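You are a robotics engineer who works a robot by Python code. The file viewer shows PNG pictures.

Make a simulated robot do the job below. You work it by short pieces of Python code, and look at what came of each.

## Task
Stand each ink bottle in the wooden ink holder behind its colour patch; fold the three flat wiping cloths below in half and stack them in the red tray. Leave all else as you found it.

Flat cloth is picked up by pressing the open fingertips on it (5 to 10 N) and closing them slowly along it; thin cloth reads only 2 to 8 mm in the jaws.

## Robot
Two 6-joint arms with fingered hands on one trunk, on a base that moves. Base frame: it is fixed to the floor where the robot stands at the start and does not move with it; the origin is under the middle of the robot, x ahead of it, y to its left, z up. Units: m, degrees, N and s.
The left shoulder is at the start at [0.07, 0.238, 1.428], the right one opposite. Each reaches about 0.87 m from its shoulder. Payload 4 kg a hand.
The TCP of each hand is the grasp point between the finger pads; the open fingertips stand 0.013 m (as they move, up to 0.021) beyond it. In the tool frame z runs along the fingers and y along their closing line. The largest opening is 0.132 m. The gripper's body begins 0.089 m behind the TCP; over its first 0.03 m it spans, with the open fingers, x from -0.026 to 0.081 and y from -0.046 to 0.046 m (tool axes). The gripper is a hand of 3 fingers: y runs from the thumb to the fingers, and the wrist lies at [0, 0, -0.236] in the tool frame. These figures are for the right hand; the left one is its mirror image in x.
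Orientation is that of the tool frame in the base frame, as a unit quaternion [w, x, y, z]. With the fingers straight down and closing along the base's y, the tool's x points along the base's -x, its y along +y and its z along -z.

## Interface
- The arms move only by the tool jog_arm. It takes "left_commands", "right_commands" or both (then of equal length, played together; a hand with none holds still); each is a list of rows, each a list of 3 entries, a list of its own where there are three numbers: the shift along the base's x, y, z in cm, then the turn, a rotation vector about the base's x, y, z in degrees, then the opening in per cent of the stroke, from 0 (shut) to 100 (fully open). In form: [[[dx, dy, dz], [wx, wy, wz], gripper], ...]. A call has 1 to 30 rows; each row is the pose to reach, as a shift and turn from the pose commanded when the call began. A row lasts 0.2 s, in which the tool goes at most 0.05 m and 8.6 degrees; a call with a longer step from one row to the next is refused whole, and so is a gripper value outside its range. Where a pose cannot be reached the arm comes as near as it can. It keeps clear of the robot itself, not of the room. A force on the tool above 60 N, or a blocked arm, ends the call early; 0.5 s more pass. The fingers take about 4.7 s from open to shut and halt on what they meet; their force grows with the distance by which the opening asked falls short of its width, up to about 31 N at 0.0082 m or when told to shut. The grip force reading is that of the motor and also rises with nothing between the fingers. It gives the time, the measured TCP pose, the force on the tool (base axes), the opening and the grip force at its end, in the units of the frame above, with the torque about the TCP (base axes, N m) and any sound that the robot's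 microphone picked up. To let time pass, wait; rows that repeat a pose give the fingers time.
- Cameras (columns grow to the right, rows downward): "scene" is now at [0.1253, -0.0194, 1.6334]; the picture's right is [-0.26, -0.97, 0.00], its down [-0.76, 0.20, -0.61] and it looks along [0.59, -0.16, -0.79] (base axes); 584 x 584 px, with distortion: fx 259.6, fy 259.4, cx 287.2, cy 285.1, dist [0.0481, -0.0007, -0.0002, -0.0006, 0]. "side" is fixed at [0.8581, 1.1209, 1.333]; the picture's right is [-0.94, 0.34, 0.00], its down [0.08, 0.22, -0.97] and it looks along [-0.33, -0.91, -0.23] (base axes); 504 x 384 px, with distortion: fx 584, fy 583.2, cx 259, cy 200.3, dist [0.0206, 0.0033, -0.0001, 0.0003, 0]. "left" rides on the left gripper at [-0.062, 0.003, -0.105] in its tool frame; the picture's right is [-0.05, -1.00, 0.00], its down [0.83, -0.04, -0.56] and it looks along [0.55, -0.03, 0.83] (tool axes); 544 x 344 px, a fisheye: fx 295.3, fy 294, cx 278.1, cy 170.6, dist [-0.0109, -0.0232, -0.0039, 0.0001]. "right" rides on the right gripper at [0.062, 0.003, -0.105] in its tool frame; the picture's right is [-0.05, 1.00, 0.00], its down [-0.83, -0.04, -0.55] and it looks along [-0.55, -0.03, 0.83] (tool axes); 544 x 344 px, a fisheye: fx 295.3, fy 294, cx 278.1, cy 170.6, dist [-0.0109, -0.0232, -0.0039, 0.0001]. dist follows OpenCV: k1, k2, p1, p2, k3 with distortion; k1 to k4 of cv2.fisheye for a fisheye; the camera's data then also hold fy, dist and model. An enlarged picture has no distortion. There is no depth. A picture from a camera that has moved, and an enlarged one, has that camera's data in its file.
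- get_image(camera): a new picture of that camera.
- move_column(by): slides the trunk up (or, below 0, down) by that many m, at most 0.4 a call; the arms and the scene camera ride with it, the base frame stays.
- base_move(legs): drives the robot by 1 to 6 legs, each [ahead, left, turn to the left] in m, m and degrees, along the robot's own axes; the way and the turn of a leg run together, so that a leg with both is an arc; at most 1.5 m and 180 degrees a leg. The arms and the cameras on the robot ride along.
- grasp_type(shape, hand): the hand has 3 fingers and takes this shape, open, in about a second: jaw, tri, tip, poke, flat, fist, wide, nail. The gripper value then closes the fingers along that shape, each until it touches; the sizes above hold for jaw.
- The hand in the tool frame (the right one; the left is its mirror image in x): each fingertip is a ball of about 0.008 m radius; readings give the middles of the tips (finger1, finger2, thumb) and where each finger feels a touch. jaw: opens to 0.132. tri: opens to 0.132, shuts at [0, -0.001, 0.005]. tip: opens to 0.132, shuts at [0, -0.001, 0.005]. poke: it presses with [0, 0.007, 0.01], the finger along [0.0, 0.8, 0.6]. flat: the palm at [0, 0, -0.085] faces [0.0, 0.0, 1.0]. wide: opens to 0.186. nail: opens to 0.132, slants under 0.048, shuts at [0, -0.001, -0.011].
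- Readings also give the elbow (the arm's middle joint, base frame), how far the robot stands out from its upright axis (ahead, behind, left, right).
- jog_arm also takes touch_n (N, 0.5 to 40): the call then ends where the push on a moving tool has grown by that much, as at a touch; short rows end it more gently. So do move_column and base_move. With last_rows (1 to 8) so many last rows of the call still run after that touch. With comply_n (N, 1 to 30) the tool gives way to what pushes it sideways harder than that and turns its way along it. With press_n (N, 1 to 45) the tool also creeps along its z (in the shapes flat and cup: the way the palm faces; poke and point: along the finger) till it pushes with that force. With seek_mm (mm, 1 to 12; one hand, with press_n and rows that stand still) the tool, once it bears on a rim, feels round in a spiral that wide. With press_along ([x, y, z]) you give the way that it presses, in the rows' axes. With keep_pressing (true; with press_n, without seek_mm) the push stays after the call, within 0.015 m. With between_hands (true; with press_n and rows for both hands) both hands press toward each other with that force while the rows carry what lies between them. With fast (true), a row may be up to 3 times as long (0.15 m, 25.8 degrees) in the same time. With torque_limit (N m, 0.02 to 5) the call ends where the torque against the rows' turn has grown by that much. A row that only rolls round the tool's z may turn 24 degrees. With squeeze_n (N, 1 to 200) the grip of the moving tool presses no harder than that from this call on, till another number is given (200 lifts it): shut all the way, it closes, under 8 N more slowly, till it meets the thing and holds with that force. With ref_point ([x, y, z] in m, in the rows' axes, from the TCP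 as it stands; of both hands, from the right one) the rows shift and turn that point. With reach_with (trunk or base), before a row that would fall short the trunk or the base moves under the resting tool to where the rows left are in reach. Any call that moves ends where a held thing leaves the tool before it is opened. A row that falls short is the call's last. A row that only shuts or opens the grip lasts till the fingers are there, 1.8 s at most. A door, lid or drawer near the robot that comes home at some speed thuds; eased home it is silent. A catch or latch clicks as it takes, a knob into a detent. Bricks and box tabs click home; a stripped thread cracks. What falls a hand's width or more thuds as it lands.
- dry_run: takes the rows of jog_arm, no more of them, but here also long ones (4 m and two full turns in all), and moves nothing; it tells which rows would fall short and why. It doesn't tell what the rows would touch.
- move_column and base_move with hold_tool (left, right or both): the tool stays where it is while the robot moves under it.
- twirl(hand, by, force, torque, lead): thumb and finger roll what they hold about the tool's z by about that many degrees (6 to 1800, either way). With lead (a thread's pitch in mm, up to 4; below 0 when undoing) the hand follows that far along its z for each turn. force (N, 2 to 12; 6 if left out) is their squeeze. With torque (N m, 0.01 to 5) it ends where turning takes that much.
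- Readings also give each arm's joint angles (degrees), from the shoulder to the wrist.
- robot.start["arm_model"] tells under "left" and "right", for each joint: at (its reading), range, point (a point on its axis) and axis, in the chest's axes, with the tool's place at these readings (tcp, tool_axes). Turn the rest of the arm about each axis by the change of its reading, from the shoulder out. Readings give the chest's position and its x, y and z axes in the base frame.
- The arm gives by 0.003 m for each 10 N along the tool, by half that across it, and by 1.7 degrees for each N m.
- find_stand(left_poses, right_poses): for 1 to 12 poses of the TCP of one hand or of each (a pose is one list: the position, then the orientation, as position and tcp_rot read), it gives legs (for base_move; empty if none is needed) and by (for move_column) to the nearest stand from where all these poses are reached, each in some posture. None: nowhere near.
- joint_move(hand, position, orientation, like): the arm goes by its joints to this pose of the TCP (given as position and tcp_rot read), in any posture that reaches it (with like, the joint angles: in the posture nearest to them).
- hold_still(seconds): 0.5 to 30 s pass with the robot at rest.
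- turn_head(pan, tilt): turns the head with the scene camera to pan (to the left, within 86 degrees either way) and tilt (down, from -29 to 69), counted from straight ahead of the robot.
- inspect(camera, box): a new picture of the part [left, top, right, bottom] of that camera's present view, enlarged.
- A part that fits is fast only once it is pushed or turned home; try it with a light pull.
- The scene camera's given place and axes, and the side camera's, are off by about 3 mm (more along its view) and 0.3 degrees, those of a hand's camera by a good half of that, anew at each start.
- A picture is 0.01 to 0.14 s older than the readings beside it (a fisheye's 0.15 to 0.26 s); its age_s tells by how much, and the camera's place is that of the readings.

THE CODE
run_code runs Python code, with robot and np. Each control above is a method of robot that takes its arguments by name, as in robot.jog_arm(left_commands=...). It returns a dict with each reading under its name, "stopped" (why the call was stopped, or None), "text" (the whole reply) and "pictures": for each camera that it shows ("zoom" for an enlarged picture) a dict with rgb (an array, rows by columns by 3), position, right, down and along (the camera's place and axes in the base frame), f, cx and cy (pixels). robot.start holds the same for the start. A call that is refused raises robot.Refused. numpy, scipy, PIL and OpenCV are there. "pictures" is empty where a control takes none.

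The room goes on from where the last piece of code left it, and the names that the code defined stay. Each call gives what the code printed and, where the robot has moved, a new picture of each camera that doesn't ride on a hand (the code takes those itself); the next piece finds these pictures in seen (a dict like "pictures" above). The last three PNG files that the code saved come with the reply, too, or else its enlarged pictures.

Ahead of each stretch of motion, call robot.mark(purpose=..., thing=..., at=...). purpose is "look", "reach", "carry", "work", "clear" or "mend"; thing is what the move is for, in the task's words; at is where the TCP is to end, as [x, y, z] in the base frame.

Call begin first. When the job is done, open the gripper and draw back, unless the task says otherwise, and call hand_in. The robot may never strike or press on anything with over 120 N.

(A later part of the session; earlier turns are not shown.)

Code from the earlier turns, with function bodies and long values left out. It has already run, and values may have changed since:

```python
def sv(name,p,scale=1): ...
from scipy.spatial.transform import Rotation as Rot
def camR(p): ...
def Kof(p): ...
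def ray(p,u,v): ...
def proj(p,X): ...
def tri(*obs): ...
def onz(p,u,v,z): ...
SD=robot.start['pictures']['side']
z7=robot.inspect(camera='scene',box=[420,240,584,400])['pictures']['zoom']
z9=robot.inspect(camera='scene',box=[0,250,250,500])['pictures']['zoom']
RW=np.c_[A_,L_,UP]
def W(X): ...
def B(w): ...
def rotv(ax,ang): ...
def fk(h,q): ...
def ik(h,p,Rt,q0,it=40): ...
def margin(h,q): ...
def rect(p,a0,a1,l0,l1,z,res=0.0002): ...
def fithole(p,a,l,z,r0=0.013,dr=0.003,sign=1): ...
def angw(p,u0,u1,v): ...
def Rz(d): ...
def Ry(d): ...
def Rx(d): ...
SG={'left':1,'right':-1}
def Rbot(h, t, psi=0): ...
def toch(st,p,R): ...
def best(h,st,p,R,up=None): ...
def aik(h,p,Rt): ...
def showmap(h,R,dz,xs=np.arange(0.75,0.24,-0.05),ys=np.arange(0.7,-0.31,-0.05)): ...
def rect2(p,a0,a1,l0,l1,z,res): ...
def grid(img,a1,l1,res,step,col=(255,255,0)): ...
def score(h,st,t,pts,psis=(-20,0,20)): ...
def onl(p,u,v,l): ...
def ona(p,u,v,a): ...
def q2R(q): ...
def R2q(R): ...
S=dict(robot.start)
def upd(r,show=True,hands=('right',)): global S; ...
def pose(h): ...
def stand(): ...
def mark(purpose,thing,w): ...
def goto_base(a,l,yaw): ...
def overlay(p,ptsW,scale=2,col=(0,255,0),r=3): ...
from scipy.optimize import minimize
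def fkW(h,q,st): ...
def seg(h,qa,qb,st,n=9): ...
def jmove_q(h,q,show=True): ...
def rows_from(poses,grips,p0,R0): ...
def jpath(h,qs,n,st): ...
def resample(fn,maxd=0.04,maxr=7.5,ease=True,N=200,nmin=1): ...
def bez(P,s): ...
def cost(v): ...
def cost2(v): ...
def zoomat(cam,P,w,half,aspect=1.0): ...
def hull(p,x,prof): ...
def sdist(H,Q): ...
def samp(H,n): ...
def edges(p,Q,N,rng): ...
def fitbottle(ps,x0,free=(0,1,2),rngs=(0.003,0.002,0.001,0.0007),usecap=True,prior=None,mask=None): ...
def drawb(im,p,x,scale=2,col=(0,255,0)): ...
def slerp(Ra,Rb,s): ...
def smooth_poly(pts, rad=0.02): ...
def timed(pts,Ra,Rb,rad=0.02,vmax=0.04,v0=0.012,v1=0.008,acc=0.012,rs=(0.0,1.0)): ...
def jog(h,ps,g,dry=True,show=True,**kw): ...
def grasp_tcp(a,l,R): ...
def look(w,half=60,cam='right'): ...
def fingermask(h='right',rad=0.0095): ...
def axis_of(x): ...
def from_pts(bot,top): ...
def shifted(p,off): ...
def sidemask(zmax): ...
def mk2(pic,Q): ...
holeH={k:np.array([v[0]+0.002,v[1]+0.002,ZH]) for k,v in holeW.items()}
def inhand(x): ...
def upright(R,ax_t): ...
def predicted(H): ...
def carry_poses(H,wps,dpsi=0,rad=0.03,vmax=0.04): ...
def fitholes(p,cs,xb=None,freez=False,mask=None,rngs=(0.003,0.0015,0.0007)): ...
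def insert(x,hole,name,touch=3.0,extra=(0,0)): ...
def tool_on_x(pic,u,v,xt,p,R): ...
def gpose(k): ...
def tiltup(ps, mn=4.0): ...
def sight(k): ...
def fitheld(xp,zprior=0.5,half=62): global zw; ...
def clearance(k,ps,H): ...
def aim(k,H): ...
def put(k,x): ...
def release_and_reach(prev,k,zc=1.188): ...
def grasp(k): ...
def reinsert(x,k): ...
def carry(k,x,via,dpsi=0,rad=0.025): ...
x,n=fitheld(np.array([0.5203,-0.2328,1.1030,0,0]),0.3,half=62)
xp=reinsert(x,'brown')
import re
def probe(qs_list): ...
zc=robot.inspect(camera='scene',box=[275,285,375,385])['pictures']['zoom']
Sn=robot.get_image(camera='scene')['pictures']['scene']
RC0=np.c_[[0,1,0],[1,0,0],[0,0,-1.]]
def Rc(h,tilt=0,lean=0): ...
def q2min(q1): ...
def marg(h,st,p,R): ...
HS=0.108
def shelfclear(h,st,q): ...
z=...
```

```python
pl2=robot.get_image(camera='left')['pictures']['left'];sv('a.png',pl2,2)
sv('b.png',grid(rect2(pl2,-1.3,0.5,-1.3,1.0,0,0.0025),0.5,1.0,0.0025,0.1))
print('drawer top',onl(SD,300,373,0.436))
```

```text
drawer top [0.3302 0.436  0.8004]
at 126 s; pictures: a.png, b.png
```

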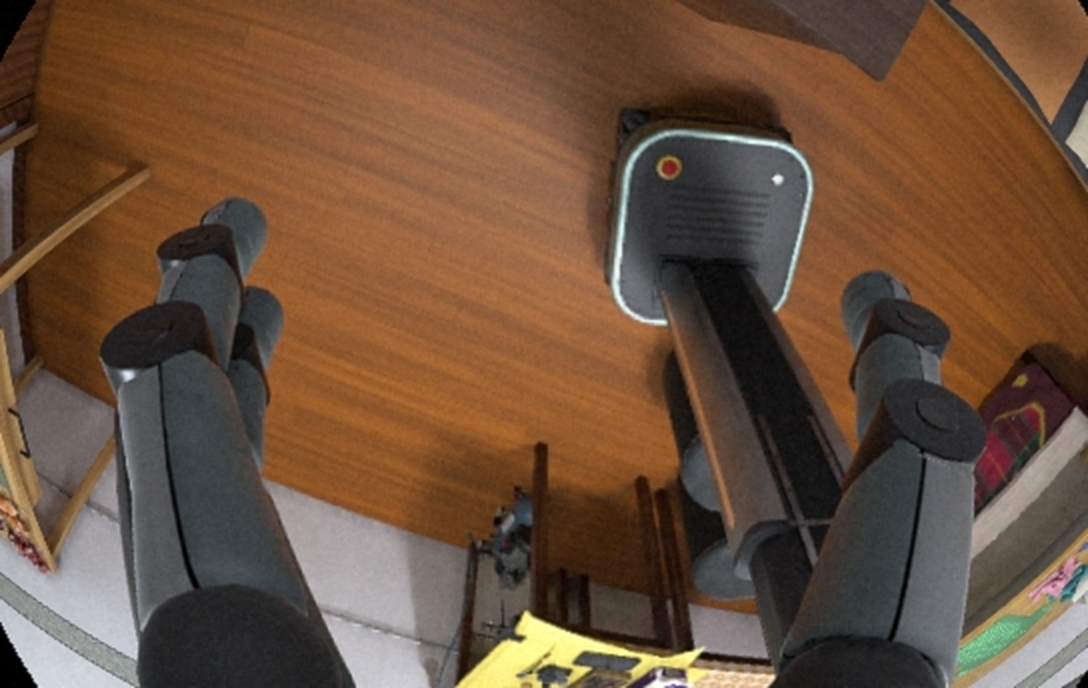

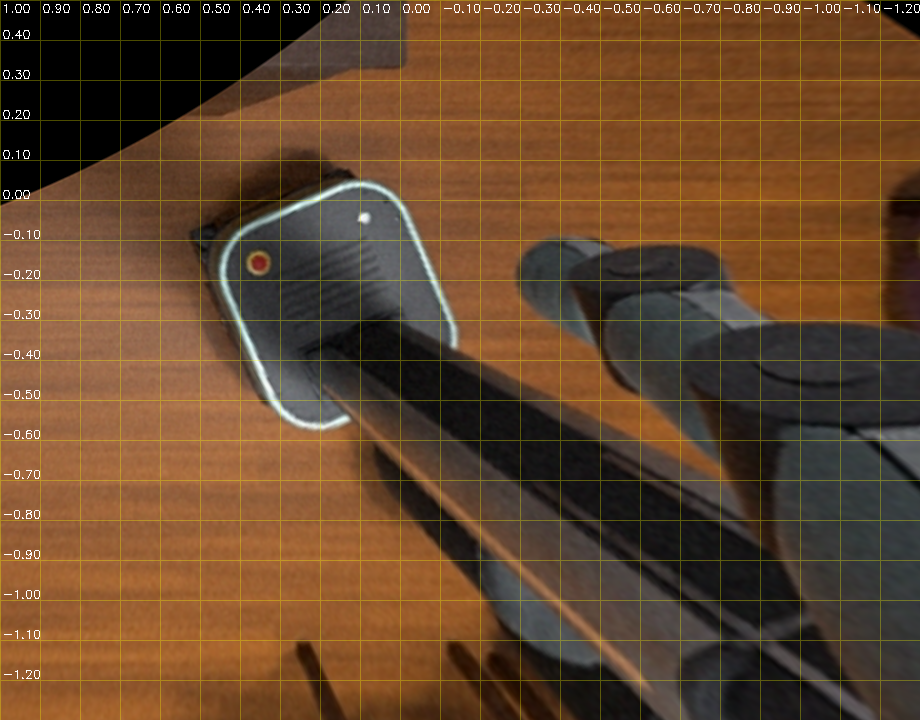

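```python
HS=0.112
for zt in (1.15,1.19):
  st=(-0.15,0,0,zt);print('trunk',zt)
  for (a,z) in ((0.485,0.735),(0.485,0.76),(0.485,0.79),(0.48,0.82),(0.47,0.85),(0.45,0.87),(0.425,0.88),(0.405,0.88),(0.405,0.92),(0.405,0.96)):
    ok=[]
    for t in range(0,46,3):
        for ln in range(0,34,2):
            m,q=marg('right',st,(a,-HS,z),Rc('right',t,ln))
            if m>=4 and shelfclear('right',st,q)>=0.022: ok.append((t,ln));break
    print(a,z,ok)
for a0,zt in ((-0.15,1.47),(-0.2,1.47),(-0.22,1.45)):
  st=(a0,0,0,zt);print('tray',a0,zt)
  for (a,z) in ((0.405+a0+0.15,1.22),(0.45,1.22),(0.5,1.22),(0.595,1.24),(0.55,1.17),(0.505,1.115),(0.575,1.11)):
    ok=[]
    for t in range(0,46,5):
        for ln in range(0,34,2):
            m,q=marg('right',st,(a,-HS,z),Rc('right',t,ln))
            if m>=3: ok.append((t,ln));break
    print(round(a,3),z,ok)
```

```text
trunk 1.15
0.485 0.735 [(0, 0), (3, 0), (6, 2), (9, 6), (12, 8), (15, 12), (18, 14), (21, 16), (24, 18), (27, 18), (30, 20), (33, 20), (36, 20), (39, 22), (42, 22), (45, 22)]
0.485 0.76 [(0, 18), (3, 18), (6, 16), (9, 16), (12, 10), (15, 12), (18, 14), (21, 16), (24, 18), (27, 18), (30, 20), (33, 20), (36, 20), (39, 22), (42, 22), (45, 22)]
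0.485 0.79 [(12, 32), (15, 30), (18, 26), (21, 16), (24, 16), (27, 18), (30, 20), (33, 20), (36, 22), (39, 22), (42, 22), (45, 22)]
0.48 0.82 [(24, 18), (27, 18), (30, 20), (33, 20), (36, 22), (39, 22), (42, 24), (45, 24)]
0.47 0.85 [(27, 20), (30, 20), (33, 22), (36, 22), (39, 24), (42, 24), (45, 24)]
0.45 0.87 [(21, 18), (24, 20), (27, 22), (30, 22), (33, 24), (36, 24), (39, 24), (42, 24), (45, 26)]
0.425 0.88 [(15, 32), (18, 30), (21, 26), (24, 22), (27, 24), (30, 24), (33, 24), (36, 26), (39, 26), (42, 26), (45, 26)]
0.405 0.88 [(18, 32), (21, 30), (24, 24), (27, 24), (30, 26), (33, 26), (36, 26), (39, 26), (42, 26), (45, 28)]
0.405 0.92 [(27, 30), (30, 26), (33, 26), (36, 26), (39, 26), (42, 28), (45, 28)]
0.405 0.96 [(33, 32), (36, 28), (39, 26), (42, 26), (45, 28)]
trunk 1.19
0.485 0.735 [(0, 0), (3, 0), (6, 0), (9, 4), (12, 8), (15, 10), (18, 12), (21, 14), (24, 16), (27, 18), (30, 18), (33, 20), (36, 20), (39, 20), (42, 20), (45, 20)]
0.485 0.76 [(0, 18), (3, 18), (6, 16), (9, 16), (12, 10), (15, 12), (18, 14), (21, 16), (24, 16), (27, 18), (30, 18), (33, 20), (36, 20), (39, 22), (42, 22), (45, 22)]
0.485 0.79 [(12, 32), (15, 30), (18, 26), (21, 16), (24, 18), (27, 18), (30, 20), (33, 20), (36, 20), (39, 22), (42, 22), (45, 22)]
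0.48 0.82 [(24, 18), (27, 20), (30, 20), (33, 20), (36, 22), (39, 22), (42, 22), (45, 22)]
0.47 0.85 [(27, 20), (30, 20), (33, 22), (36, 22), (39, 24), (42, 24), (45, 24)]
0.45 0.87 [(24, 20), (27, 22), (30, 22), (33, 24), (36, 24), (39, 24), (42, 24), (45, 24)]
0.425 0.88 [(15, 22), (18, 20), (21, 22), (24, 22), (27, 24), (30, 24), (33, 24), (36, 26), (39, 26), (42, 26), (45, 26)]
0.405 0.88 [(12, 30), (15, 26), (18, 22), (21, 24), (24, 24), (27, 24), (30, 26), (33, 26), (36, 26), (39, 26), (42, 26), (45, 26)]
0.405 0.92 [(18, 32), (21, 30), (24, 24), (27, 24), (30, 26), (33, 26), (36, 26), (39, 26), (42, 26), (45, 28)]
0.405 0.96 [(27, 30), (30, 26), (33, 26), (36, 26), (39, 26), (42, 28), (45, 28)]
tray -0.15 1.47
0.405 1.22 [(20, 32), (25, 26), (30, 24), (35, 26), (40, 26), (45, 26)]
0.45 1.22 [(15, 30), (20, 24), (25, 18), (30, 20), (35, 22), (40, 24), (45, 24)]
0.5 1.22 [(0, 28), (5, 24), (10, 18), (15, 4), (20, 8), (25, 12), (30, 14), (35, 18), (40, 20), (45, 22)]
0.595 1.24 [(15, 0), (20, 0), (25, 0), (30, 0), (35, 0), (40, 4), (45, 8)]
0.55 1.17 [(5, 0), (10, 0), (15, 0), (20, 0), (25, 4), (30, 8), (35, 12), (40, 14), (45, 16)]
0.505 1.115 [(0, 0), (5, 0), (10, 0), (15, 6), (20, 10), (25, 14), (30, 16), (35, 18), (40, 20), (45, 20)]
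0.575 1.11 [(15, 0), (20, 0), (25, 0), (30, 2), (35, 6), (40, 10), (45, 12)]
tray -0.2 1.47
0.355 1.22 [(20, 32), (25, 26), (30, 24), (35, 26), (40, 26), (45, 26)]
0.45 1.22 [(0, 28), (5, 24), (10, 18), (15, 4), (20, 8), (25, 12), (30, 14), (35, 18), (40, 20), (45, 22)]
0.5 1.22 [(5, 0), (10, 0), (15, 0), (20, 0), (25, 2), (30, 6), (35, 10), (40, 12), (45, 16)]
0.595 1.24 [(30, 0), (35, 0), (40, 0), (45, 0)]
0.55 1.17 [(20, 0), (25, 0), (30, 0), (35, 0), (40, 4), (45, 8)]
0.505 1.115 [(10, 0), (15, 0), (20, 0), (25, 4), (30, 8), (35, 10), (40, 14), (45, 16)]
0.575 1.11 [(30, 0), (35, 0), (40, 0), (45, 2)]
tray -0.22 1.45
0.335 1.22 [(25, 32), (30, 24), (35, 26), (40, 26), (45, 28)]
0.45 1.22 [(0, 0), (5, 14), (10, 0), (15, 0), (20, 2), (25, 8), (30, 10), (35, 14), (40, 16), (45, 18)]
0.5 1.22 [(10, 0), (15, 0), (20, 0), (25, 0), (30, 0), (35, 6), (40, 8), (45, 12)]
0.595 1.24 [(35, 0), (40, 0), (45, 0)]
0.55 1.17 [(20, 10), (25, 0), (30, 0), (35, 0), (40, 0), (45, 4)]
0.505 1.115 [(10, 12), (15, 0), (20, 0), (25, 0), (30, 2), (35, 6), (40, 10), (45, 12)]
0.575 1.11 [(35, 0), (40, 0), (45, 0)]
at 126 s; pictures: none, as the robot has not moved
```

```python
def readyW(h,x=0.53,z=-0.32,t=22,ln=26,st=None):
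    st=st or stand();Rb=Rz(st[2]);return Rb@np.array([x,SG[h]*HS,z])+[st[0],st[1],st[3]],Rb@Rc(h,t,ln)
pe,Re=readyW('right');print(pe,marg('right',stand(),pe,Re))
p0,R0=pose('right')
ps=timed([p0,[p0[0],p0[1],1.195],[0.42,-0.12,1.205],pe],R0,Re,rad=[0.018,0.1],vmax=0.045,rs=(0.08,0.95))
for p,R in ps: m,q=marg('right',stand(),p,R);print(p,round(m),None if q is None else q.round())
gs=np.interp(np.arange(len(ps)),[1,12],[13,38])
print(robot.dry_run(right_commands=rows_from(ps,gs,p0,R0))['text'])
```

```text
[0.3326 0.3671 1.1669] (np.float64(7.196544960013007), array([  16.2683,   -5.592 ,    0.    ,  112.6039,   21.2976, -106.0005,    5.5382]))
[ 0.5174 -0.2364  1.1744] 26 [ 30.  63.   0.  51.  55. -86. -96.]
[ 0.5077 -0.2248  1.1959] 28 [ 24.  67.   0.  59.  61. -87. -91.]
[ 0.4819 -0.194   1.1986] 34 [  8.  77.   0.  71.  76. -81. -77.]
[ 0.455  -0.16    1.2012] -99 None
[ 0.4334 -0.1224  1.2019] -99 None
[ 0.4174 -0.0821  1.201 ] -99 None
[ 0.4061 -0.0402  1.1987] -99 None
[0.3981 0.0023 1.1954] -99 None
[0.3904 0.045  1.1921] 36 [ -1.  75.   0. 108.  84. -78. -17.]
[0.3828 0.0876 1.1888] 28 [  6.  62.   0. 111.  75. -87. -10.]
[0.3751 0.1302 1.1854] 21 [ 10.  51.   0. 113.  68. -94.  -4.]
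[0.3675 0.1729 1.1821] 16 [ 12.  41.   0. 114.  61. -99.   1.]
[0.3598 0.2155 1.1788] 12 [  14.   31.    0.  115.   53. -103.    5.]
[0.3522 0.2581 1.1754] 10 [  15.   21.    0.  116.   45. -105.    7.]
[0.3446 0.3001 1.1721] 9 [  15.   11.    0.  115.   37. -106.    9.]
[0.3387 0.3334 1.1695] 9 [  15.    3.    0.  115.   30. -106.    9.]
[0.3347 0.3557 1.1678] 9 [  16.   -3.    0.  113.   24. -106.    7.]
[0.3326 0.3671 1.1669] 7 [  16.   -6.    0.  113.   21. -106.    6.]
right hand would fall short: row 4, 5, 6, 7, 8, 9, 10 (row 4: the arm can't take that pose from this posture; short by 0.021 m and 2.0 degrees; another posture of the arm reaches the last pose; with reach_with the robot looks for a place from which the rows are in reach)
right fingertips at the last pose, as now bent (base frame): [[0.461, 0.221, 1.171], [0.463, 0.199, 1.161], [0.439, 0.209, 1.159]]
at 126 s; pictures: scene, side
```

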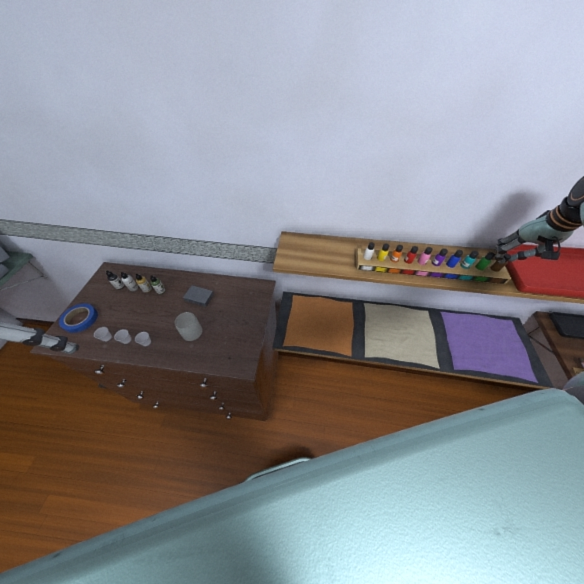

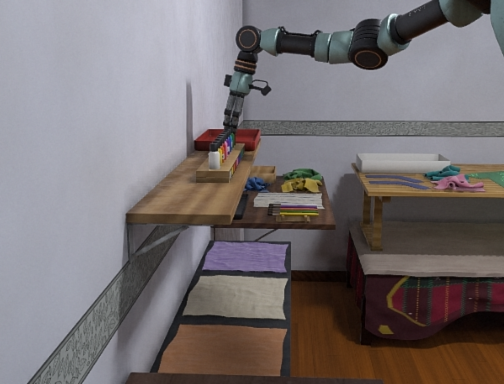

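```python
ps=timed([p0,[p0[0],p0[1],1.198],[0.455,0.06,1.205],pe],R0,Re,rad=[0.018,0.15],vmax=0.045,rs=(0.12,0.98))
print([round(marg('right',stand(),p,R)[0]) for p,R in ps])
gs=np.interp(np.arange(len(ps)),[1,12],[13,38])
t=robot.dry_run(right_commands=rows_from(ps,gs,p0,R0))['text'];print(t)
assert 'every row' in t
mark('clear','brown ink bottle',pe)
jog('right',[(p0,R0)],13,dry=False,show=False)
jog('right',ps,gs)
zb=robot.inspect(camera='scene',box=[345,215,525,305])['pictures']['zoom'];sv('a.png',zb['rgb'][120:470],2)
st=stand();qa=np.array(S['left_joint angles']);m,qb=marg('left',st,*readyW('left'));print(qa,qb)
for qm in ([-15,72,0,120,-45,22,-40],[-12,70,0,120,-40,15,-40]):
    X,*o=seg('left',qa,np.array(qm,float),st);print(qm,np.round(o,3));print(X.T.round(3))
```

```text
[26, 27, 27, 24, 22, 19, 17, 15, 13, 11, 10, 9, 8, 8, 8, 8, 9, 7]
every row is in reach
right fingertips at the last pose, as now bent (base frame): [[0.461, 0.221, 1.171], [0.463, 0.199, 1.161], [0.439, 0.209, 1.159]]
t 131.1 stopped None
  right W [0.3306 0.369  1.1678] F [-0.6 -0.1  0.5] w 0.0492 gf 0.1 q [15.8, -6.0, 0.0, 113.7, 20.8, -106.3, 5.6]
   err mm [-2.   1.9  0.9] deg [-0.04 -0.28 -0.2 ] rows 18
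[-19.1 136.1   0.  122.  -58.2  50.2 -61.6] [  16.2683   -5.592     0.      112.6039   21.2976 -106.0005    5.5382]
[-15, 72, 0, 120, -45, 22, -40] [0.034 0.014 0.179 1.785]
[[0.033 0.051 0.07  0.09  0.11  0.129 0.146 0.162 0.176]
 [0.756 0.738 0.721 0.707 0.696 0.688 0.684 0.684 0.688]
 [1.271 1.261 1.257 1.257 1.262 1.27  1.279 1.29  1.3  ]]
[-12, 70, 0, 120, -40, 15, -40] [0.045 0.007 0.211 1.968]
[[0.033 0.056 0.08  0.104 0.128 0.15  0.168 0.184 0.196]
 [0.756 0.736 0.719 0.705 0.697 0.693 0.695 0.702 0.712]
 [1.271 1.264 1.264 1.27  1.281 1.295 1.311 1.326 1.338]]
at 131 s; pictures: scene, side, a.png
```

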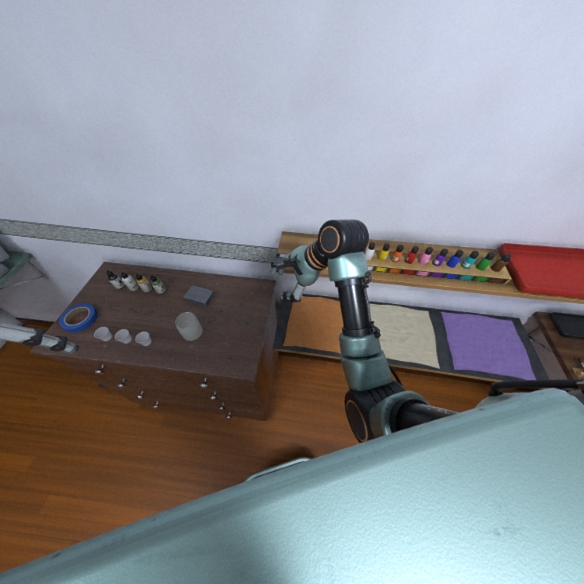

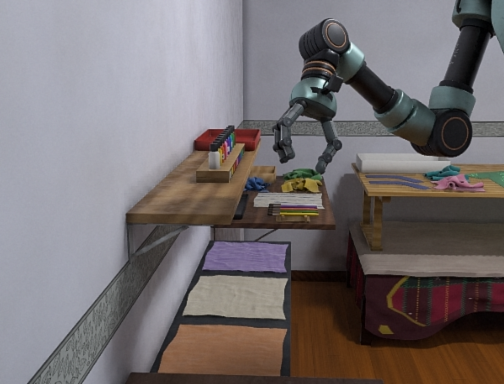

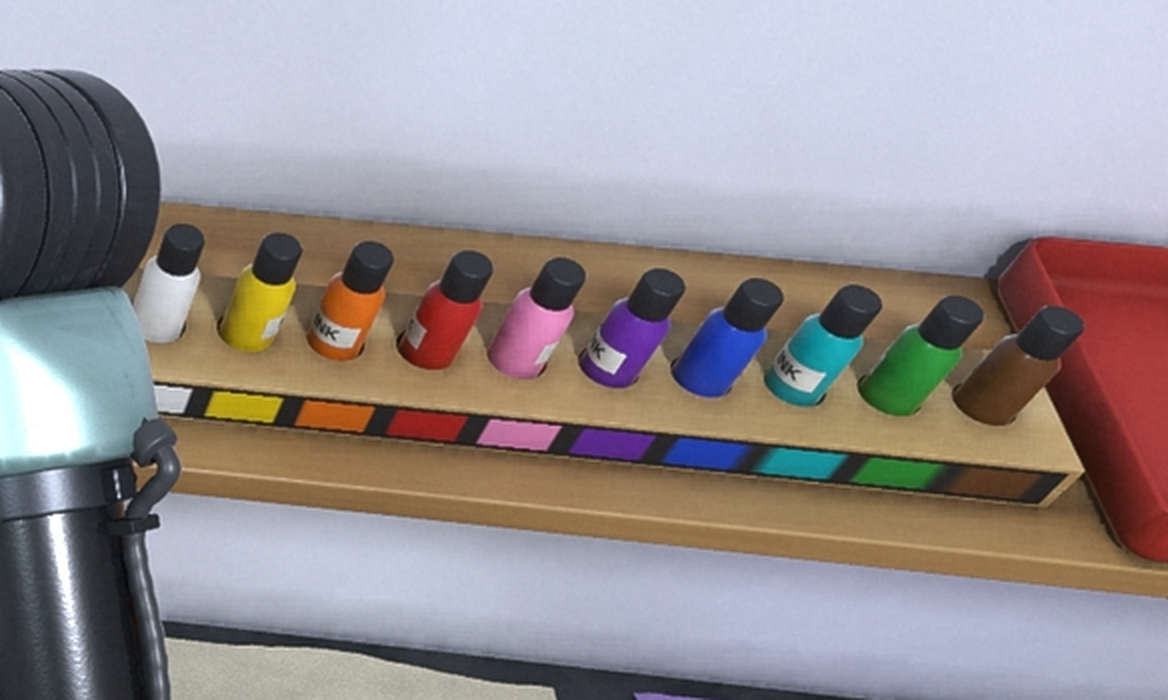

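```python
mark('reach','orange wiping cloth',[0.485,0.349,0.733])
jmove_q('left',[-20,72,0,120,-45,20,-45])
st=stand();qa=np.array(S['left_joint angles']);pe,Re=readyW('left');m,qb=marg('left',st,pe,Re);h='left'
def costL(v):
    Pq=[qa,np.insert(v[:6],2,0),np.insert(v[6:],2,0),qb];qs=[bez(Pq,s) for s in np.linspace(0,1,15)]
    o=[fkW(h,q,st) for q in qs];X=np.array([a[0] for a in o])
    rot=sum(Rot.from_matrix(o[i+1][1]@o[i][1].T).magnitude() for i in range(14))
    line=X[0]+(X[-1]-X[0])*np.linspace(0,1,15)[:,None]
    Y=((X-[st[0],st[1],0])@Rz(st[2]))[:,1]
    return ((X-line)**2).sum()*3+0.1*rot+0.05*sum(max(0,8-margin(h,q)) for q in qs)+3e-5*(np.diff(qs,axis=0)**2).sum()+0.01*sum(max(0,-5.6-q[1])**2 for q in qs)+5*np.maximum(0,HS-Y).sum()
v0=np.r_[np.delete(qa+(qb-qa)/3,2),np.delete(qa+(qb-qa)*2/3,2)]
s=minimize(costL,v0,method='BFGS',options=dict(maxiter=50,eps=0.05,gtol=1e-5));Pq=[qa,np.insert(s.x[:6],2,0),np.insert(s.x[6:],2,0),qb]
for u in np.linspace(0,1,11): print(bez(Pq,u).round(),fkW(h,bez(Pq,u),st)[0])
ps=resample(lambda u:fkW(h,bez(Pq,u),st)[:2],maxr=7.8);print(len(ps))
p0,R0=pose(h);gs=np.interp(np.arange(len(ps)),[-1,len(ps)-3],[100,38])
print(robot.dry_run(left_commands=rows_from(ps,gs,p0,R0))['text'])
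```

```text
t 134.2 stopped None
  left W [0.1647 0.6888 1.2628] F [ 0.4 -0.3  0.2] w 0.132 gf 0.1 q [-19.8, 71.8, 0.0, 119.8, -44.6, 20.1, -45.5]
[-20.  72.   0. 120. -45.  20. -46.] [0.1633 0.6887 1.2653]
[-27.  56.   0. 126. -33.  11. -41.] [0.1554 0.6543 1.262 ]
[-30.  42.   0. 130. -22.   1. -36.] [0.1504 0.6586 1.2617]
[-31.  30.   0. 134. -12. -10. -31.] [0.1464 0.6748 1.2508]
[-30.  19.   0. 136.  -4. -22. -26.] [0.147  0.6844 1.2308]
[-26.  11.   0. 136.   4. -35. -21.] [0.1568 0.6794 1.2083]
[-20.   4.   0. 135.  10. -48. -16.] [0.1764 0.66   1.1896]
[-13.  -1.   0. 132.  15. -62. -11.] [0.2017 0.6311 1.1776]
[ -4.  -5.   0. 127.  18. -76.  -5.] [0.2256 0.6007 1.1713]
[  6.  -6.   0. 121.  21. -91.  -0.] [0.2413 0.5788 1.1683]
[  16.   -6.    0.  113.   21. -106.    6.] [0.2441 0.5758 1.1677]
29
left hand would fall short: row 10, 11, 12, 13, 14, 15, 16, 17, 18, 19, 20, 21, 22, 23, 24, 25 (row 10: the arm can't take that pose from this posture; short by 0.004 m and 7.0 degrees; another posture of the arm reaches the last pose; with reach_with the robot looks for a place from which the rows are in reach)
left fingertips at the last pose, as now bent (base frame): [[0.516, 0.421, 1.198], [0.52, 0.443, 1.188], [0.38, 0.433, 1.137]]
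at 134 s; pictures: scene, side
```

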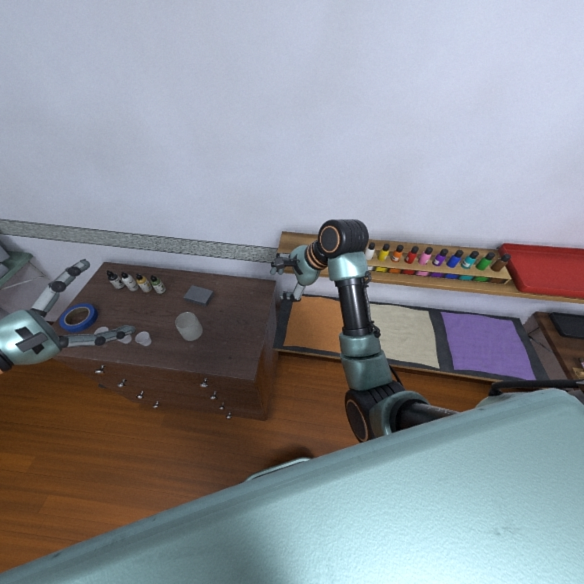

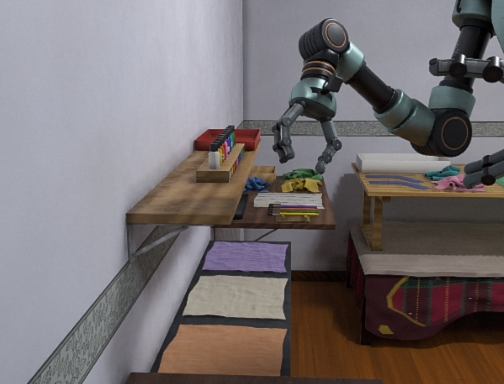

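```python
found=None
for name,Pq_ in (('half',[qa,(Pq[1]+qa+(qb-qa)/3)/2,(Pq[2]+qa+(qb-qa)*2/3)/2,qb]),('opt',Pq)):
    X=np.array([fkW(h,bez(Pq_,u),st)[0] for u in np.linspace(0,1,9)]);print(name);print(X.T.round(3))
    for maxr in (8.2,8.0,7.7,7.5):
        ps=resample(lambda u:fkW(h,bez(Pq_,u),st)[:2],maxr=maxr)
        if len(ps)>30:continue
        gs=np.interp(np.arange(len(ps)),[-1,len(ps)-3],[100,38])
        t=robot.dry_run(left_commands=rows_from(ps,gs,p0,R0))['text'].split('\n')[0];print(name,maxr,len(ps),t[:150])
        if 'every row' in t and found is None:found=(ps,gs)
X,*o=seg('left',qa,qb,st);print(np.round(o,3));print(X.T.round(3))
```

```text
half
[[0.163 0.178 0.183 0.183 0.188 0.204 0.225 0.241 0.244]
 [0.689 0.701 0.736 0.765 0.768 0.741 0.691 0.631 0.576]
 [1.265 1.281 1.276 1.25  1.211 1.176 1.156 1.154 1.168]]
half 8.2 27 left hand would fall short: row 7, 8, 9, 10, 11, 12, 13, 14, 15, 16, 17, 18, 19, 20, 21, 22, 23, 24 (row 7: the arm can't take that pose from this pos
half 8.0 28 left hand would fall short: row 8, 9, 25 (row 8: the arm can't take that pose from this posture; short by 0.009 m and 8.0 degrees; another posture of 
half 7.7 29 left hand would fall short: row 8, 9, 10, 11, 12, 13, 14, 15, 16, 17, 18, 19, 20, 21, 22, 23, 24, 25, 26 (row 8: the arm can't take that pose from thi
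half 7.5 30 left hand would fall short: row 27 (row 27: joint 6 at its end (1 is at the shoulder); short by 0.015 m and 217.0 degrees; another posture of the arm 
opt
[[0.163 0.154 0.148 0.146 0.157 0.182 0.214 0.238 0.244]
 [0.689 0.653 0.667 0.683 0.679 0.653 0.615 0.583 0.576]
 [1.265 1.263 1.258 1.236 1.208 1.186 1.174 1.169 1.168]]
opt 8.2 28 left hand would fall short: row 10, 11, 12, 13, 14, 15, 16, 17, 18, 19, 20, 21, 22, 23, 24 (row 10: the arm can't take that pose from this posture; sh
opt 8.0 29 left hand would fall short: row 10, 11, 12, 13, 14, 15, 16, 17, 18, 19, 20, 21, 22, 23, 24, 25 (row 10: the arm can't take that pose from this posture
opt 7.7 30 left hand would fall short: row 10, 11, 12, 13, 14, 15, 16, 17, 18, 19, 20, 21, 22, 23, 24, 25, 26 (row 10: the arm can't take that pose from this pos
[0.201 0.021 0.624 3.713]
[[0.163 0.199 0.208 0.204 0.201 0.208 0.224 0.24  0.244]
 [0.689 0.753 0.821 0.871 0.886 0.857 0.787 0.687 0.576]
 [1.265 1.312 1.328 1.308 1.261 1.204 1.161 1.147 1.168]]
at 134 s; pictures: scene, side
```

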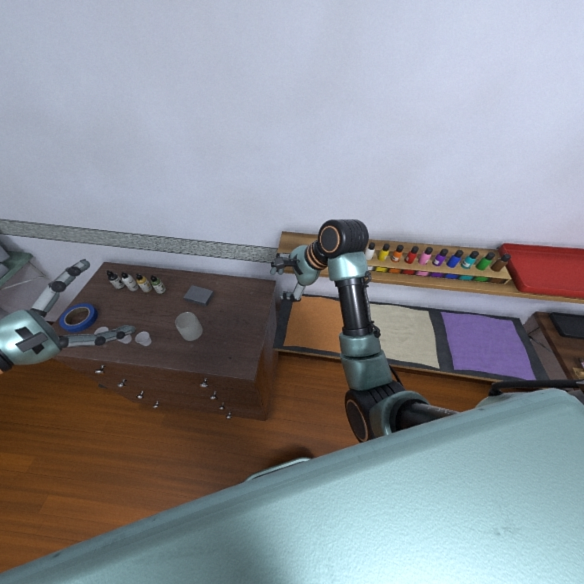

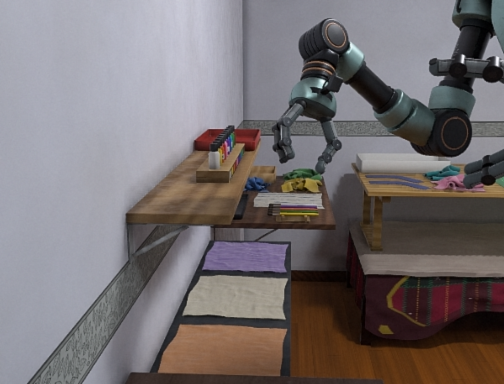

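```python
done=False
for qm in ([-14,6,0,127,10,-55,-14],[-22,15,0,128,2,-35,-20],[-24,28,0,125,-12,-20,-30]):
    qm=np.array(qm,float);X,*o=seg('left',qa,qm,st);print(qm,np.round(o,3));print(X.T.round(3))
    if o[0]>0.12: continue
    try:
        jmove_q('left',qm);done=True;break
    except robot.Refused as e: print('refused',e)
if done:
    st=stand();p0,R0=pose('left');pe,Re=readyW('left');qa=np.array(S['left_joint angles']);m,qb=marg('left',st,pe,Re)
    mid=(qa+qb)/2+[0,-6,0,3,4,0,0]
    ps=resample(lambda u:fkW('left',bez([qa,mid,qb],u),st)[:2],maxr=7.5,nmin=14);print(len(ps),np.array([p for p,R in ps]).T.round(3))
    jog('left',ps,np.interp(np.arange(len(ps)),[-1,len(ps)-1],[100,38]))
```

```text
[-14.   6.   0. 127.  10. -55. -14.] [0.096 0.    0.298 2.848]
[[0.163 0.182 0.192 0.193 0.19  0.186 0.184 0.185 0.19 ]
 [0.689 0.709 0.735 0.761 0.778 0.781 0.765 0.73  0.679]
 [1.265 1.287 1.296 1.289 1.268 1.236 1.199 1.165 1.141]]
t 138.3 stopped None
  left W [0.1895 0.6785 1.1414] F [ 0.2 -0.6  0. ] w 0.132 gf 0.0 q [-14.1, 6.5, 0.0, 127.5, 10.0, -55.3, -13.4]
14 [[0.192 0.2   0.207 0.215 0.222 0.228 0.234 0.239 0.243 0.246 0.247 0.246 0.245 0.244]
 [0.674 0.666 0.658 0.648 0.638 0.628 0.618 0.607 0.598 0.59  0.583 0.578 0.575 0.575]
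 [1.143 1.143 1.144 1.144 1.146 1.147 1.15  1.152 1.155 1.158 1.161 1.164 1.167 1.168]]
t 141.5 stopped None
  left W [0.2445 0.5752 1.1678] F [ 0.4 -0.3  0.1] w 0.0499 gf 0.2 q [16.1, -5.2, 0.0, 113.3, 21.9, -106.1, 5.7]
   err mm [0.1 0.5 0.1] deg [-0.09 -0.22 -0.07] rows 14
at 141 s; pictures: scene, side
```

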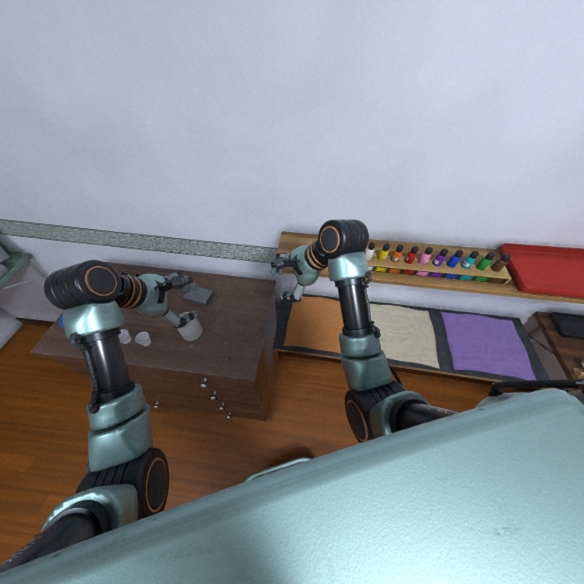

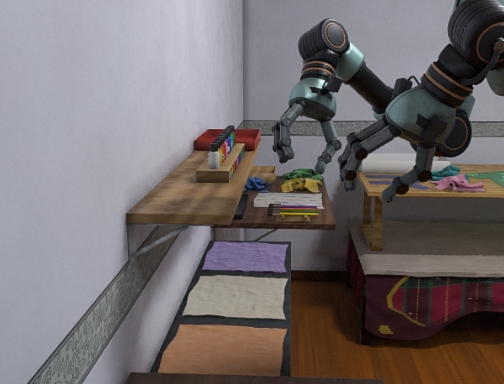

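```python
leg=goto_base(-0.153,0.236,0);print(leg)
mark('reach','orange wiping cloth',[0.485,0.349,0.733])
r=upd(robot.base_move(legs=[leg]),hands=('left','right'));print(stand(),S['robot x, y, heading'],S['stands out'])
for h in ('left','right'):
    p,R=pose(h);print(h,[(p+R@np.array(t)).round(3) for t in S[h+'_fingertips']])
```

```text
[0.03552301851493257, -0.04225525088496156, -22.8]
t 143.6 stopped None
  left W [0.3751 0.3432 1.167 ] F [ 0.4 -0.3  0.1] w 0.0499 gf 0.1 q [16.0, -5.2, 0.0, 113.3, 21.9, -105.9, 5.6]
  right W [0.375  0.1185 1.1674] F [-0.3  0.1  0.2] w 0.0492 gf 0.0 q [15.9, -5.9, 0.0, 113.6, 20.8, -106.3, 5.5]
(np.float64(-0.15449343174897529), np.float64(0.22806463896541418), np.float64(0.21970728857328944), np.float64(1.4869)) [-0.0522, 0.2719, -22.9] [0.59, 0.26, 0.3, 0.3]
left [array([0.406, 0.331, 1.18 ]), array([0.409, 0.351, 1.171]), array([0.345, 0.341, 1.15 ])]
right [array([0.405, 0.132, 1.18 ]), array([0.409, 0.11 , 1.171]), array([0.345, 0.121, 1.151])]
at 144 s; pictures: scene, side
```

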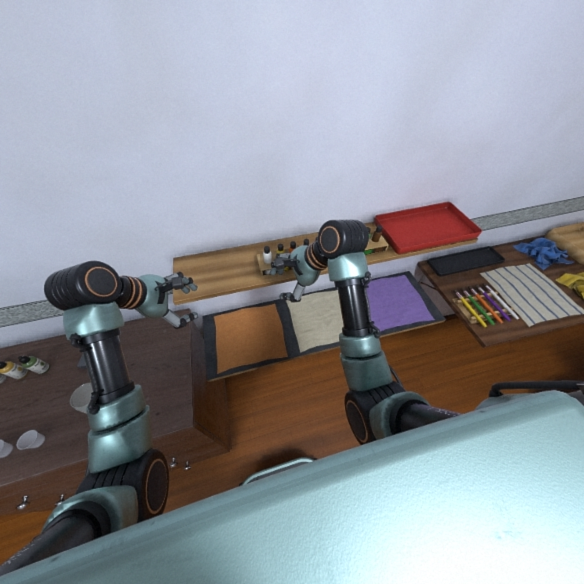

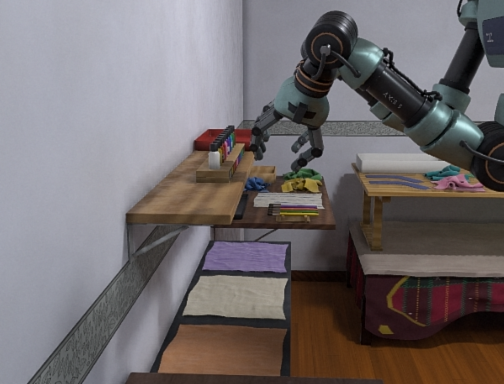

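```python
HH=('left','right')
r=upd(robot.move_column(by=-0.32),hands=HH);print(stand())
Sn=robot.get_image(camera='scene')['pictures']['scene']
def topview(pic,lc,z=0.723,a0=0.32,a1=0.66,hw=0.2,res=0.0005,step=0.02): return grid(rect2(pic,a0,a1,lc-hw,lc+hw,z,res),a1,lc+hw,res,step)
def scenezoom(ptsW,pad=8):
    Sn=robot.get_image(camera='scene')['pictures']['scene'];uv=proj(Sn,np.array(ptsW)@RW.T)
    box=[int(max(0,uv[:,0].min()-pad)),int(max(0,uv[:,1].min()-pad)),int(min(584,uv[:,0].max()+pad)),int(min(584,uv[:,1].max()+pad))]
    return robot.inspect(camera='scene',box=box)['pictures']['zoom']
def clothzoom(lc): return scenezoom([[a,lc+l,0.723] for a in (0.34,0.64) for l in (-0.17,0.17)])
zc=clothzoom(0.236);sv('a.png',topview(zc,0.236))
PL=robot.get_image(camera='left')['pictures']['left'];PR=robot.get_image(camera='right')['pictures']['right']
sv('b.png',np.hstack([topview(PL,0.236),topview(PR,0.236)]))
sv('c.png',np.hstack([PL['rgb'],PR['rgb']]),1.5)
```

```text
t 148.1 stopped None
  left W [0.374  0.3441 0.8481] F [-0.1 -0.1  0.1] w 0.0499 gf 0.0 q [16.1, -5.2, 0.0, 113.2, 22.0, -105.9, 5.6]
  right W [0.3739 0.1196 0.8483] F [-0.2  0.1  0.2] w 0.0492 gf 0.0 q [16.0, -6.0, 0.0, 113.5, 20.8, -106.2, 5.5]
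(np.float64(-0.15618413426585212), np.float64(0.22897651889140572), np.float64(0.22499012256333867), np.float64(1.1676))
at 148 s; pictures: scene, side, a.png, b.png, c.png
```

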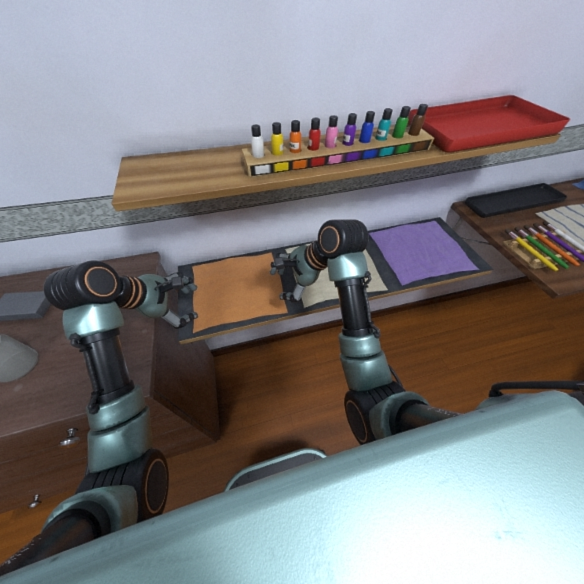

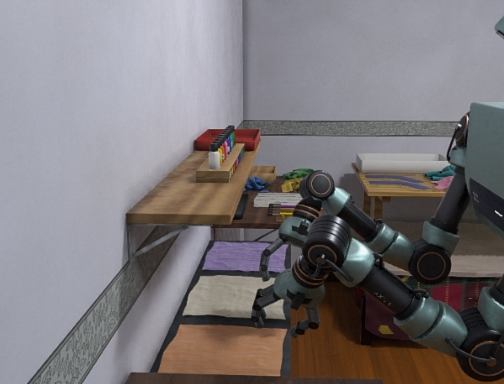

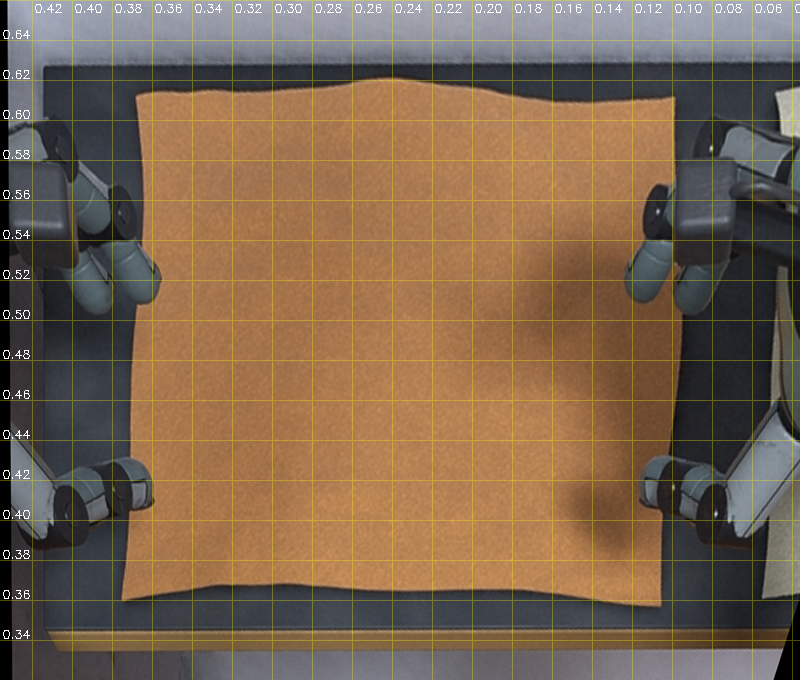

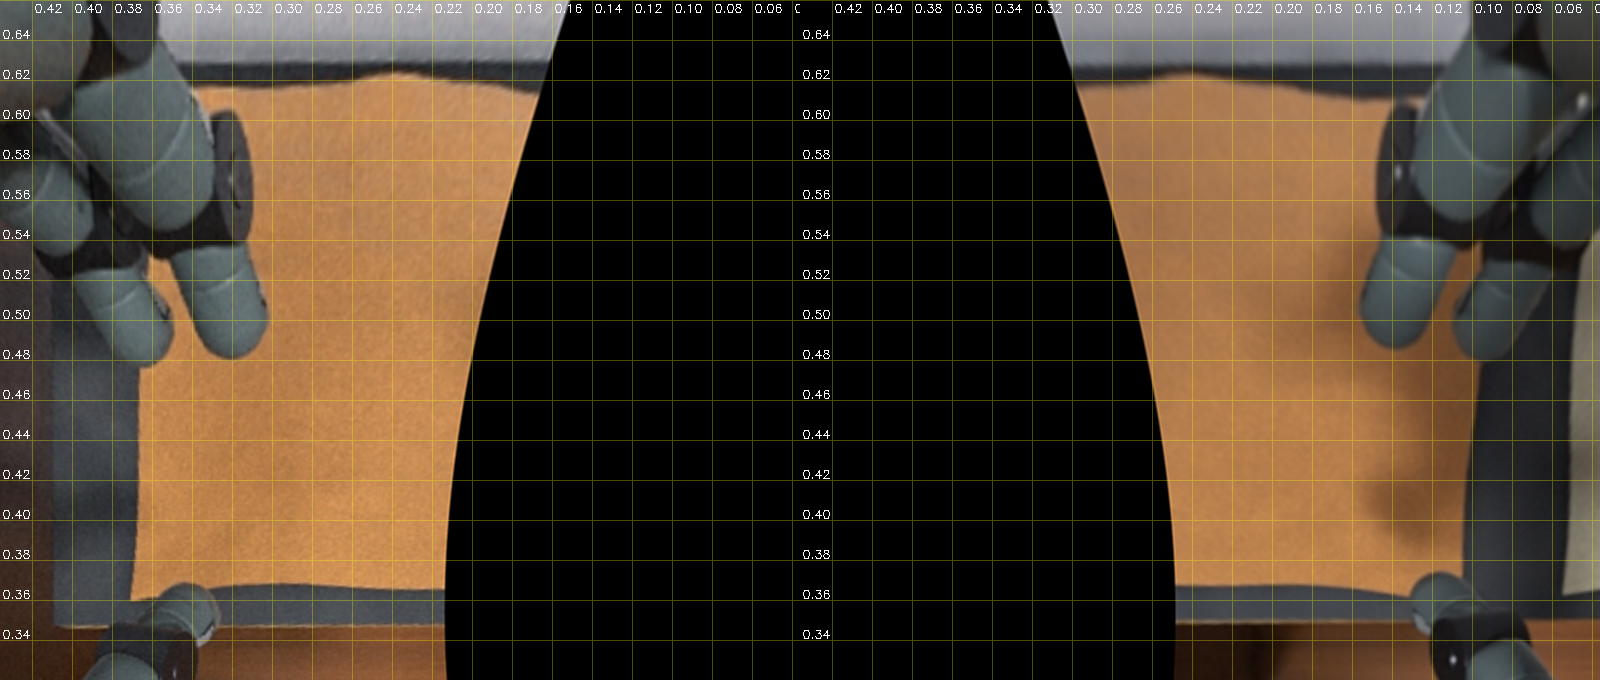

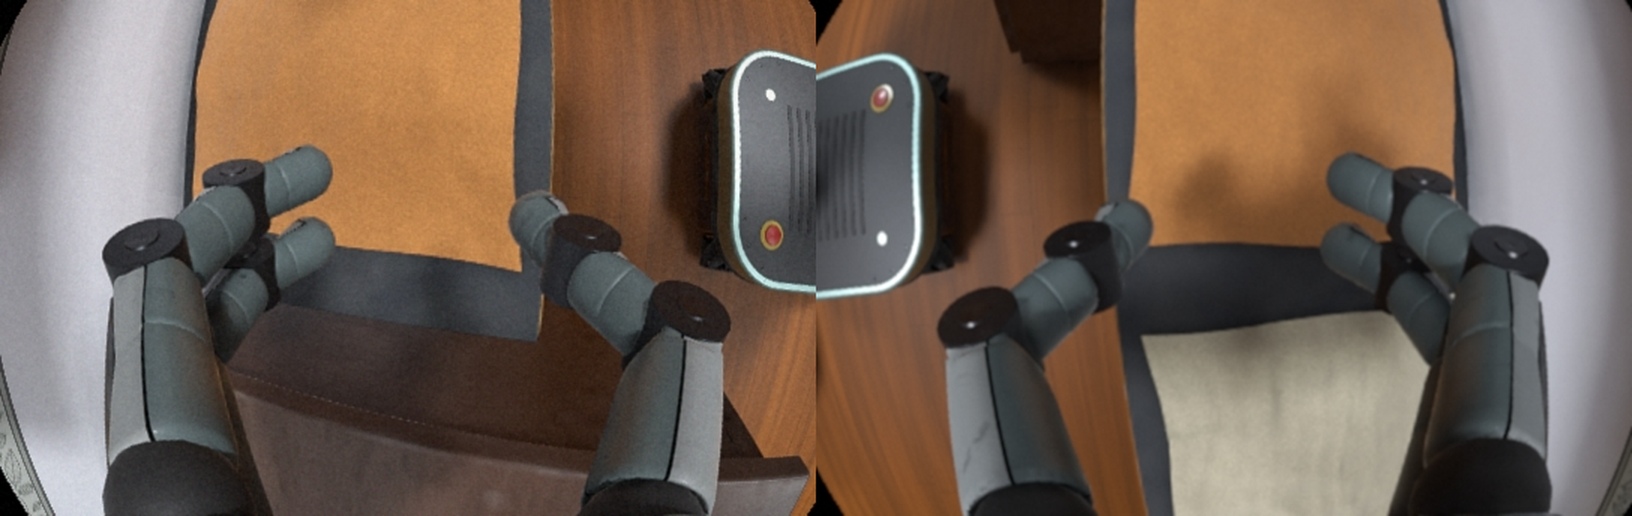

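```python
from scipy.interpolate import PchipInterpolator
def jog2(PS,g,dry=True,show=True,**kw):
    cm={}
    for h in PS:
        p0,R0=pose(h);gg=g[h] if isinstance(g,dict) else g
        cm[h+'_commands']=rows_from(PS[h],np.broadcast_to(gg,(len(PS[h]),)),p0,R0)
    if dry:
        t=robot.dry_run(**cm)['text']
        if 'every row is in reach' not in t or 'short' in t: raise RuntimeError(t)
    r=upd(robot.jog_arm(**cm,**kw),show,tuple(PS))
    if show:
        for h in PS:
            p,R=pose(h);print('   ',h,'err mm',((p-PS[h][-1][0])*1000).round(1),'deg',np.degrees(Rot.from_matrix(R@PS[h][-1][1].T).as_rotvec()).round(1),'rows',len(PS[h]))
    return r
def tl(h):
    # tilt, lean of the present pose
    R=pose(h)[1]@RC0.T;e=Rot.from_matrix(R).as_euler('YXZ',degrees=True);return -e[0],-SG[h]*e[1]
def now5(h): p=pose(h)[0];return [p[0],p[1],p[2],*tl(h)]
def keypath(K,vmax=0.03,rmax=6.0,ease=(0.5,0.35),nmin=1):
    # K: dict hand -> keyframes [a,l,z,tilt,lean]
    K={h:np.array(k,float) for h,k in K.items()};k0=list(K.values())
    d=np.max([np.maximum(np.linalg.norm(np.diff(k[:,:3],axis=0),axis=1)/vmax,np.linalg.norm(np.diff(k[:,3:],axis=0),axis=1)/rmax) for k in k0],axis=0)
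    c=np.r_[0,np.cumsum(d+1e-6)];n=max(nmin,int(np.ceil(c[-1]+1.3)));w=np.ones(n)
    if n>=3: w[0]=ease[0];w[-1]=ease[1];w[-2]=min(w[-2],(1+ease[1])/2+0.1)
    t=np.cumsum(w)/w.sum()*c[-1]
    return {h:[(v[:3],Rc(h,v[3],v[4])) for v in PchipInterpolator(c,k)(t)] for h,k in K.items()}
def report(PS):
    st=stand()
    for h in PS:
        o=[marg(h,st,p,R) for p,R in PS[h]]
        print(h,'margin',[round(m) for m,q in o],'shelf mm',[round(shelfclear(h,st,q)*1000) if q is not None else None for m,q in o])
def approach(T,z=0.746):
    K={h:[now5(h),[0.43,T[h][1],0.815,20,19],[0.468,T[h][1],0.775,12,10],[T[h][0],T[h][1],z+0.008,1.5,1],[T[h][0],T[h][1],z,0,0]] for h in HH}
    return keypath(K,vmax=0.028,rmax=6.5)
T={'left':(0.488,0.3465),'right':(0.4858,0.1225)}
PS=approach(T);report(PS)
mark('reach','orange wiping cloth',[*T['left'],0.735])
r=jog2(PS,38);print(S['left_fingertips'],S['right_fingertips'],stand())
def handpics(name='c.png',scale=1.5):
    global PL,PR
    PL=robot.get_image(camera='left')['pictures']['left'];PR=robot.get_image(camera='right')['pictures']['right']
    sv(name,np.hstack([PL['rgb'],PR['rgb']]),scale)
handpics();zc=clothzoom(0.236);sv('a.png',topview(zc,0.236))
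```

```text
left margin [8, 6, 4, 3, 4, 6, 9, 11, 11] shelf mm [96, 77, 58, 37, 19, 10, 11, 18, 24]
right margin [5, 3, 2, 1, 2, 4, 7, 10, 10] shelf mm [95, 76, 57, 37, 19, 10, 11, 18, 24]
t 151.0 stopped None
  left W [0.4888 0.3459 0.7446] F [ 0.  -0.3  0.1] w 0.0499 gf 0.1 q [51.1, -12.4, 0.0, 41.7, -7.8, -93.2, 8.8]
  right W [0.4867 0.1212 0.7447] F [-0.2  0.1  0.1] w 0.0492 gf 0.0 q [50.4, -12.8, 0.0, 42.9, -8.1, -93.7, 9.7]
    left err mm [ 0.8 -0.6 -1.4] deg [-0.  -0.  -0.3] rows 9
    right err mm [ 0.9 -1.3 -1.3] deg [ 0. -0. -0.] rows 9
[[-0.0117, 0.0331, 0.0051], [0.0113, 0.0329, 0.0049], [0.0, -0.0342, 0.0044]] [[0.0121, 0.0327, 0.0061], [-0.0116, 0.033, 0.0051], [0.0, -0.0345, 0.0046]] (np.float64(-0.15447688782323465), np.float64(0.2290493857849171), np.float64(0.22499012256333867), np.float64(1.1675))
at 151 s; pictures: scene, side, c.png, a.png
```

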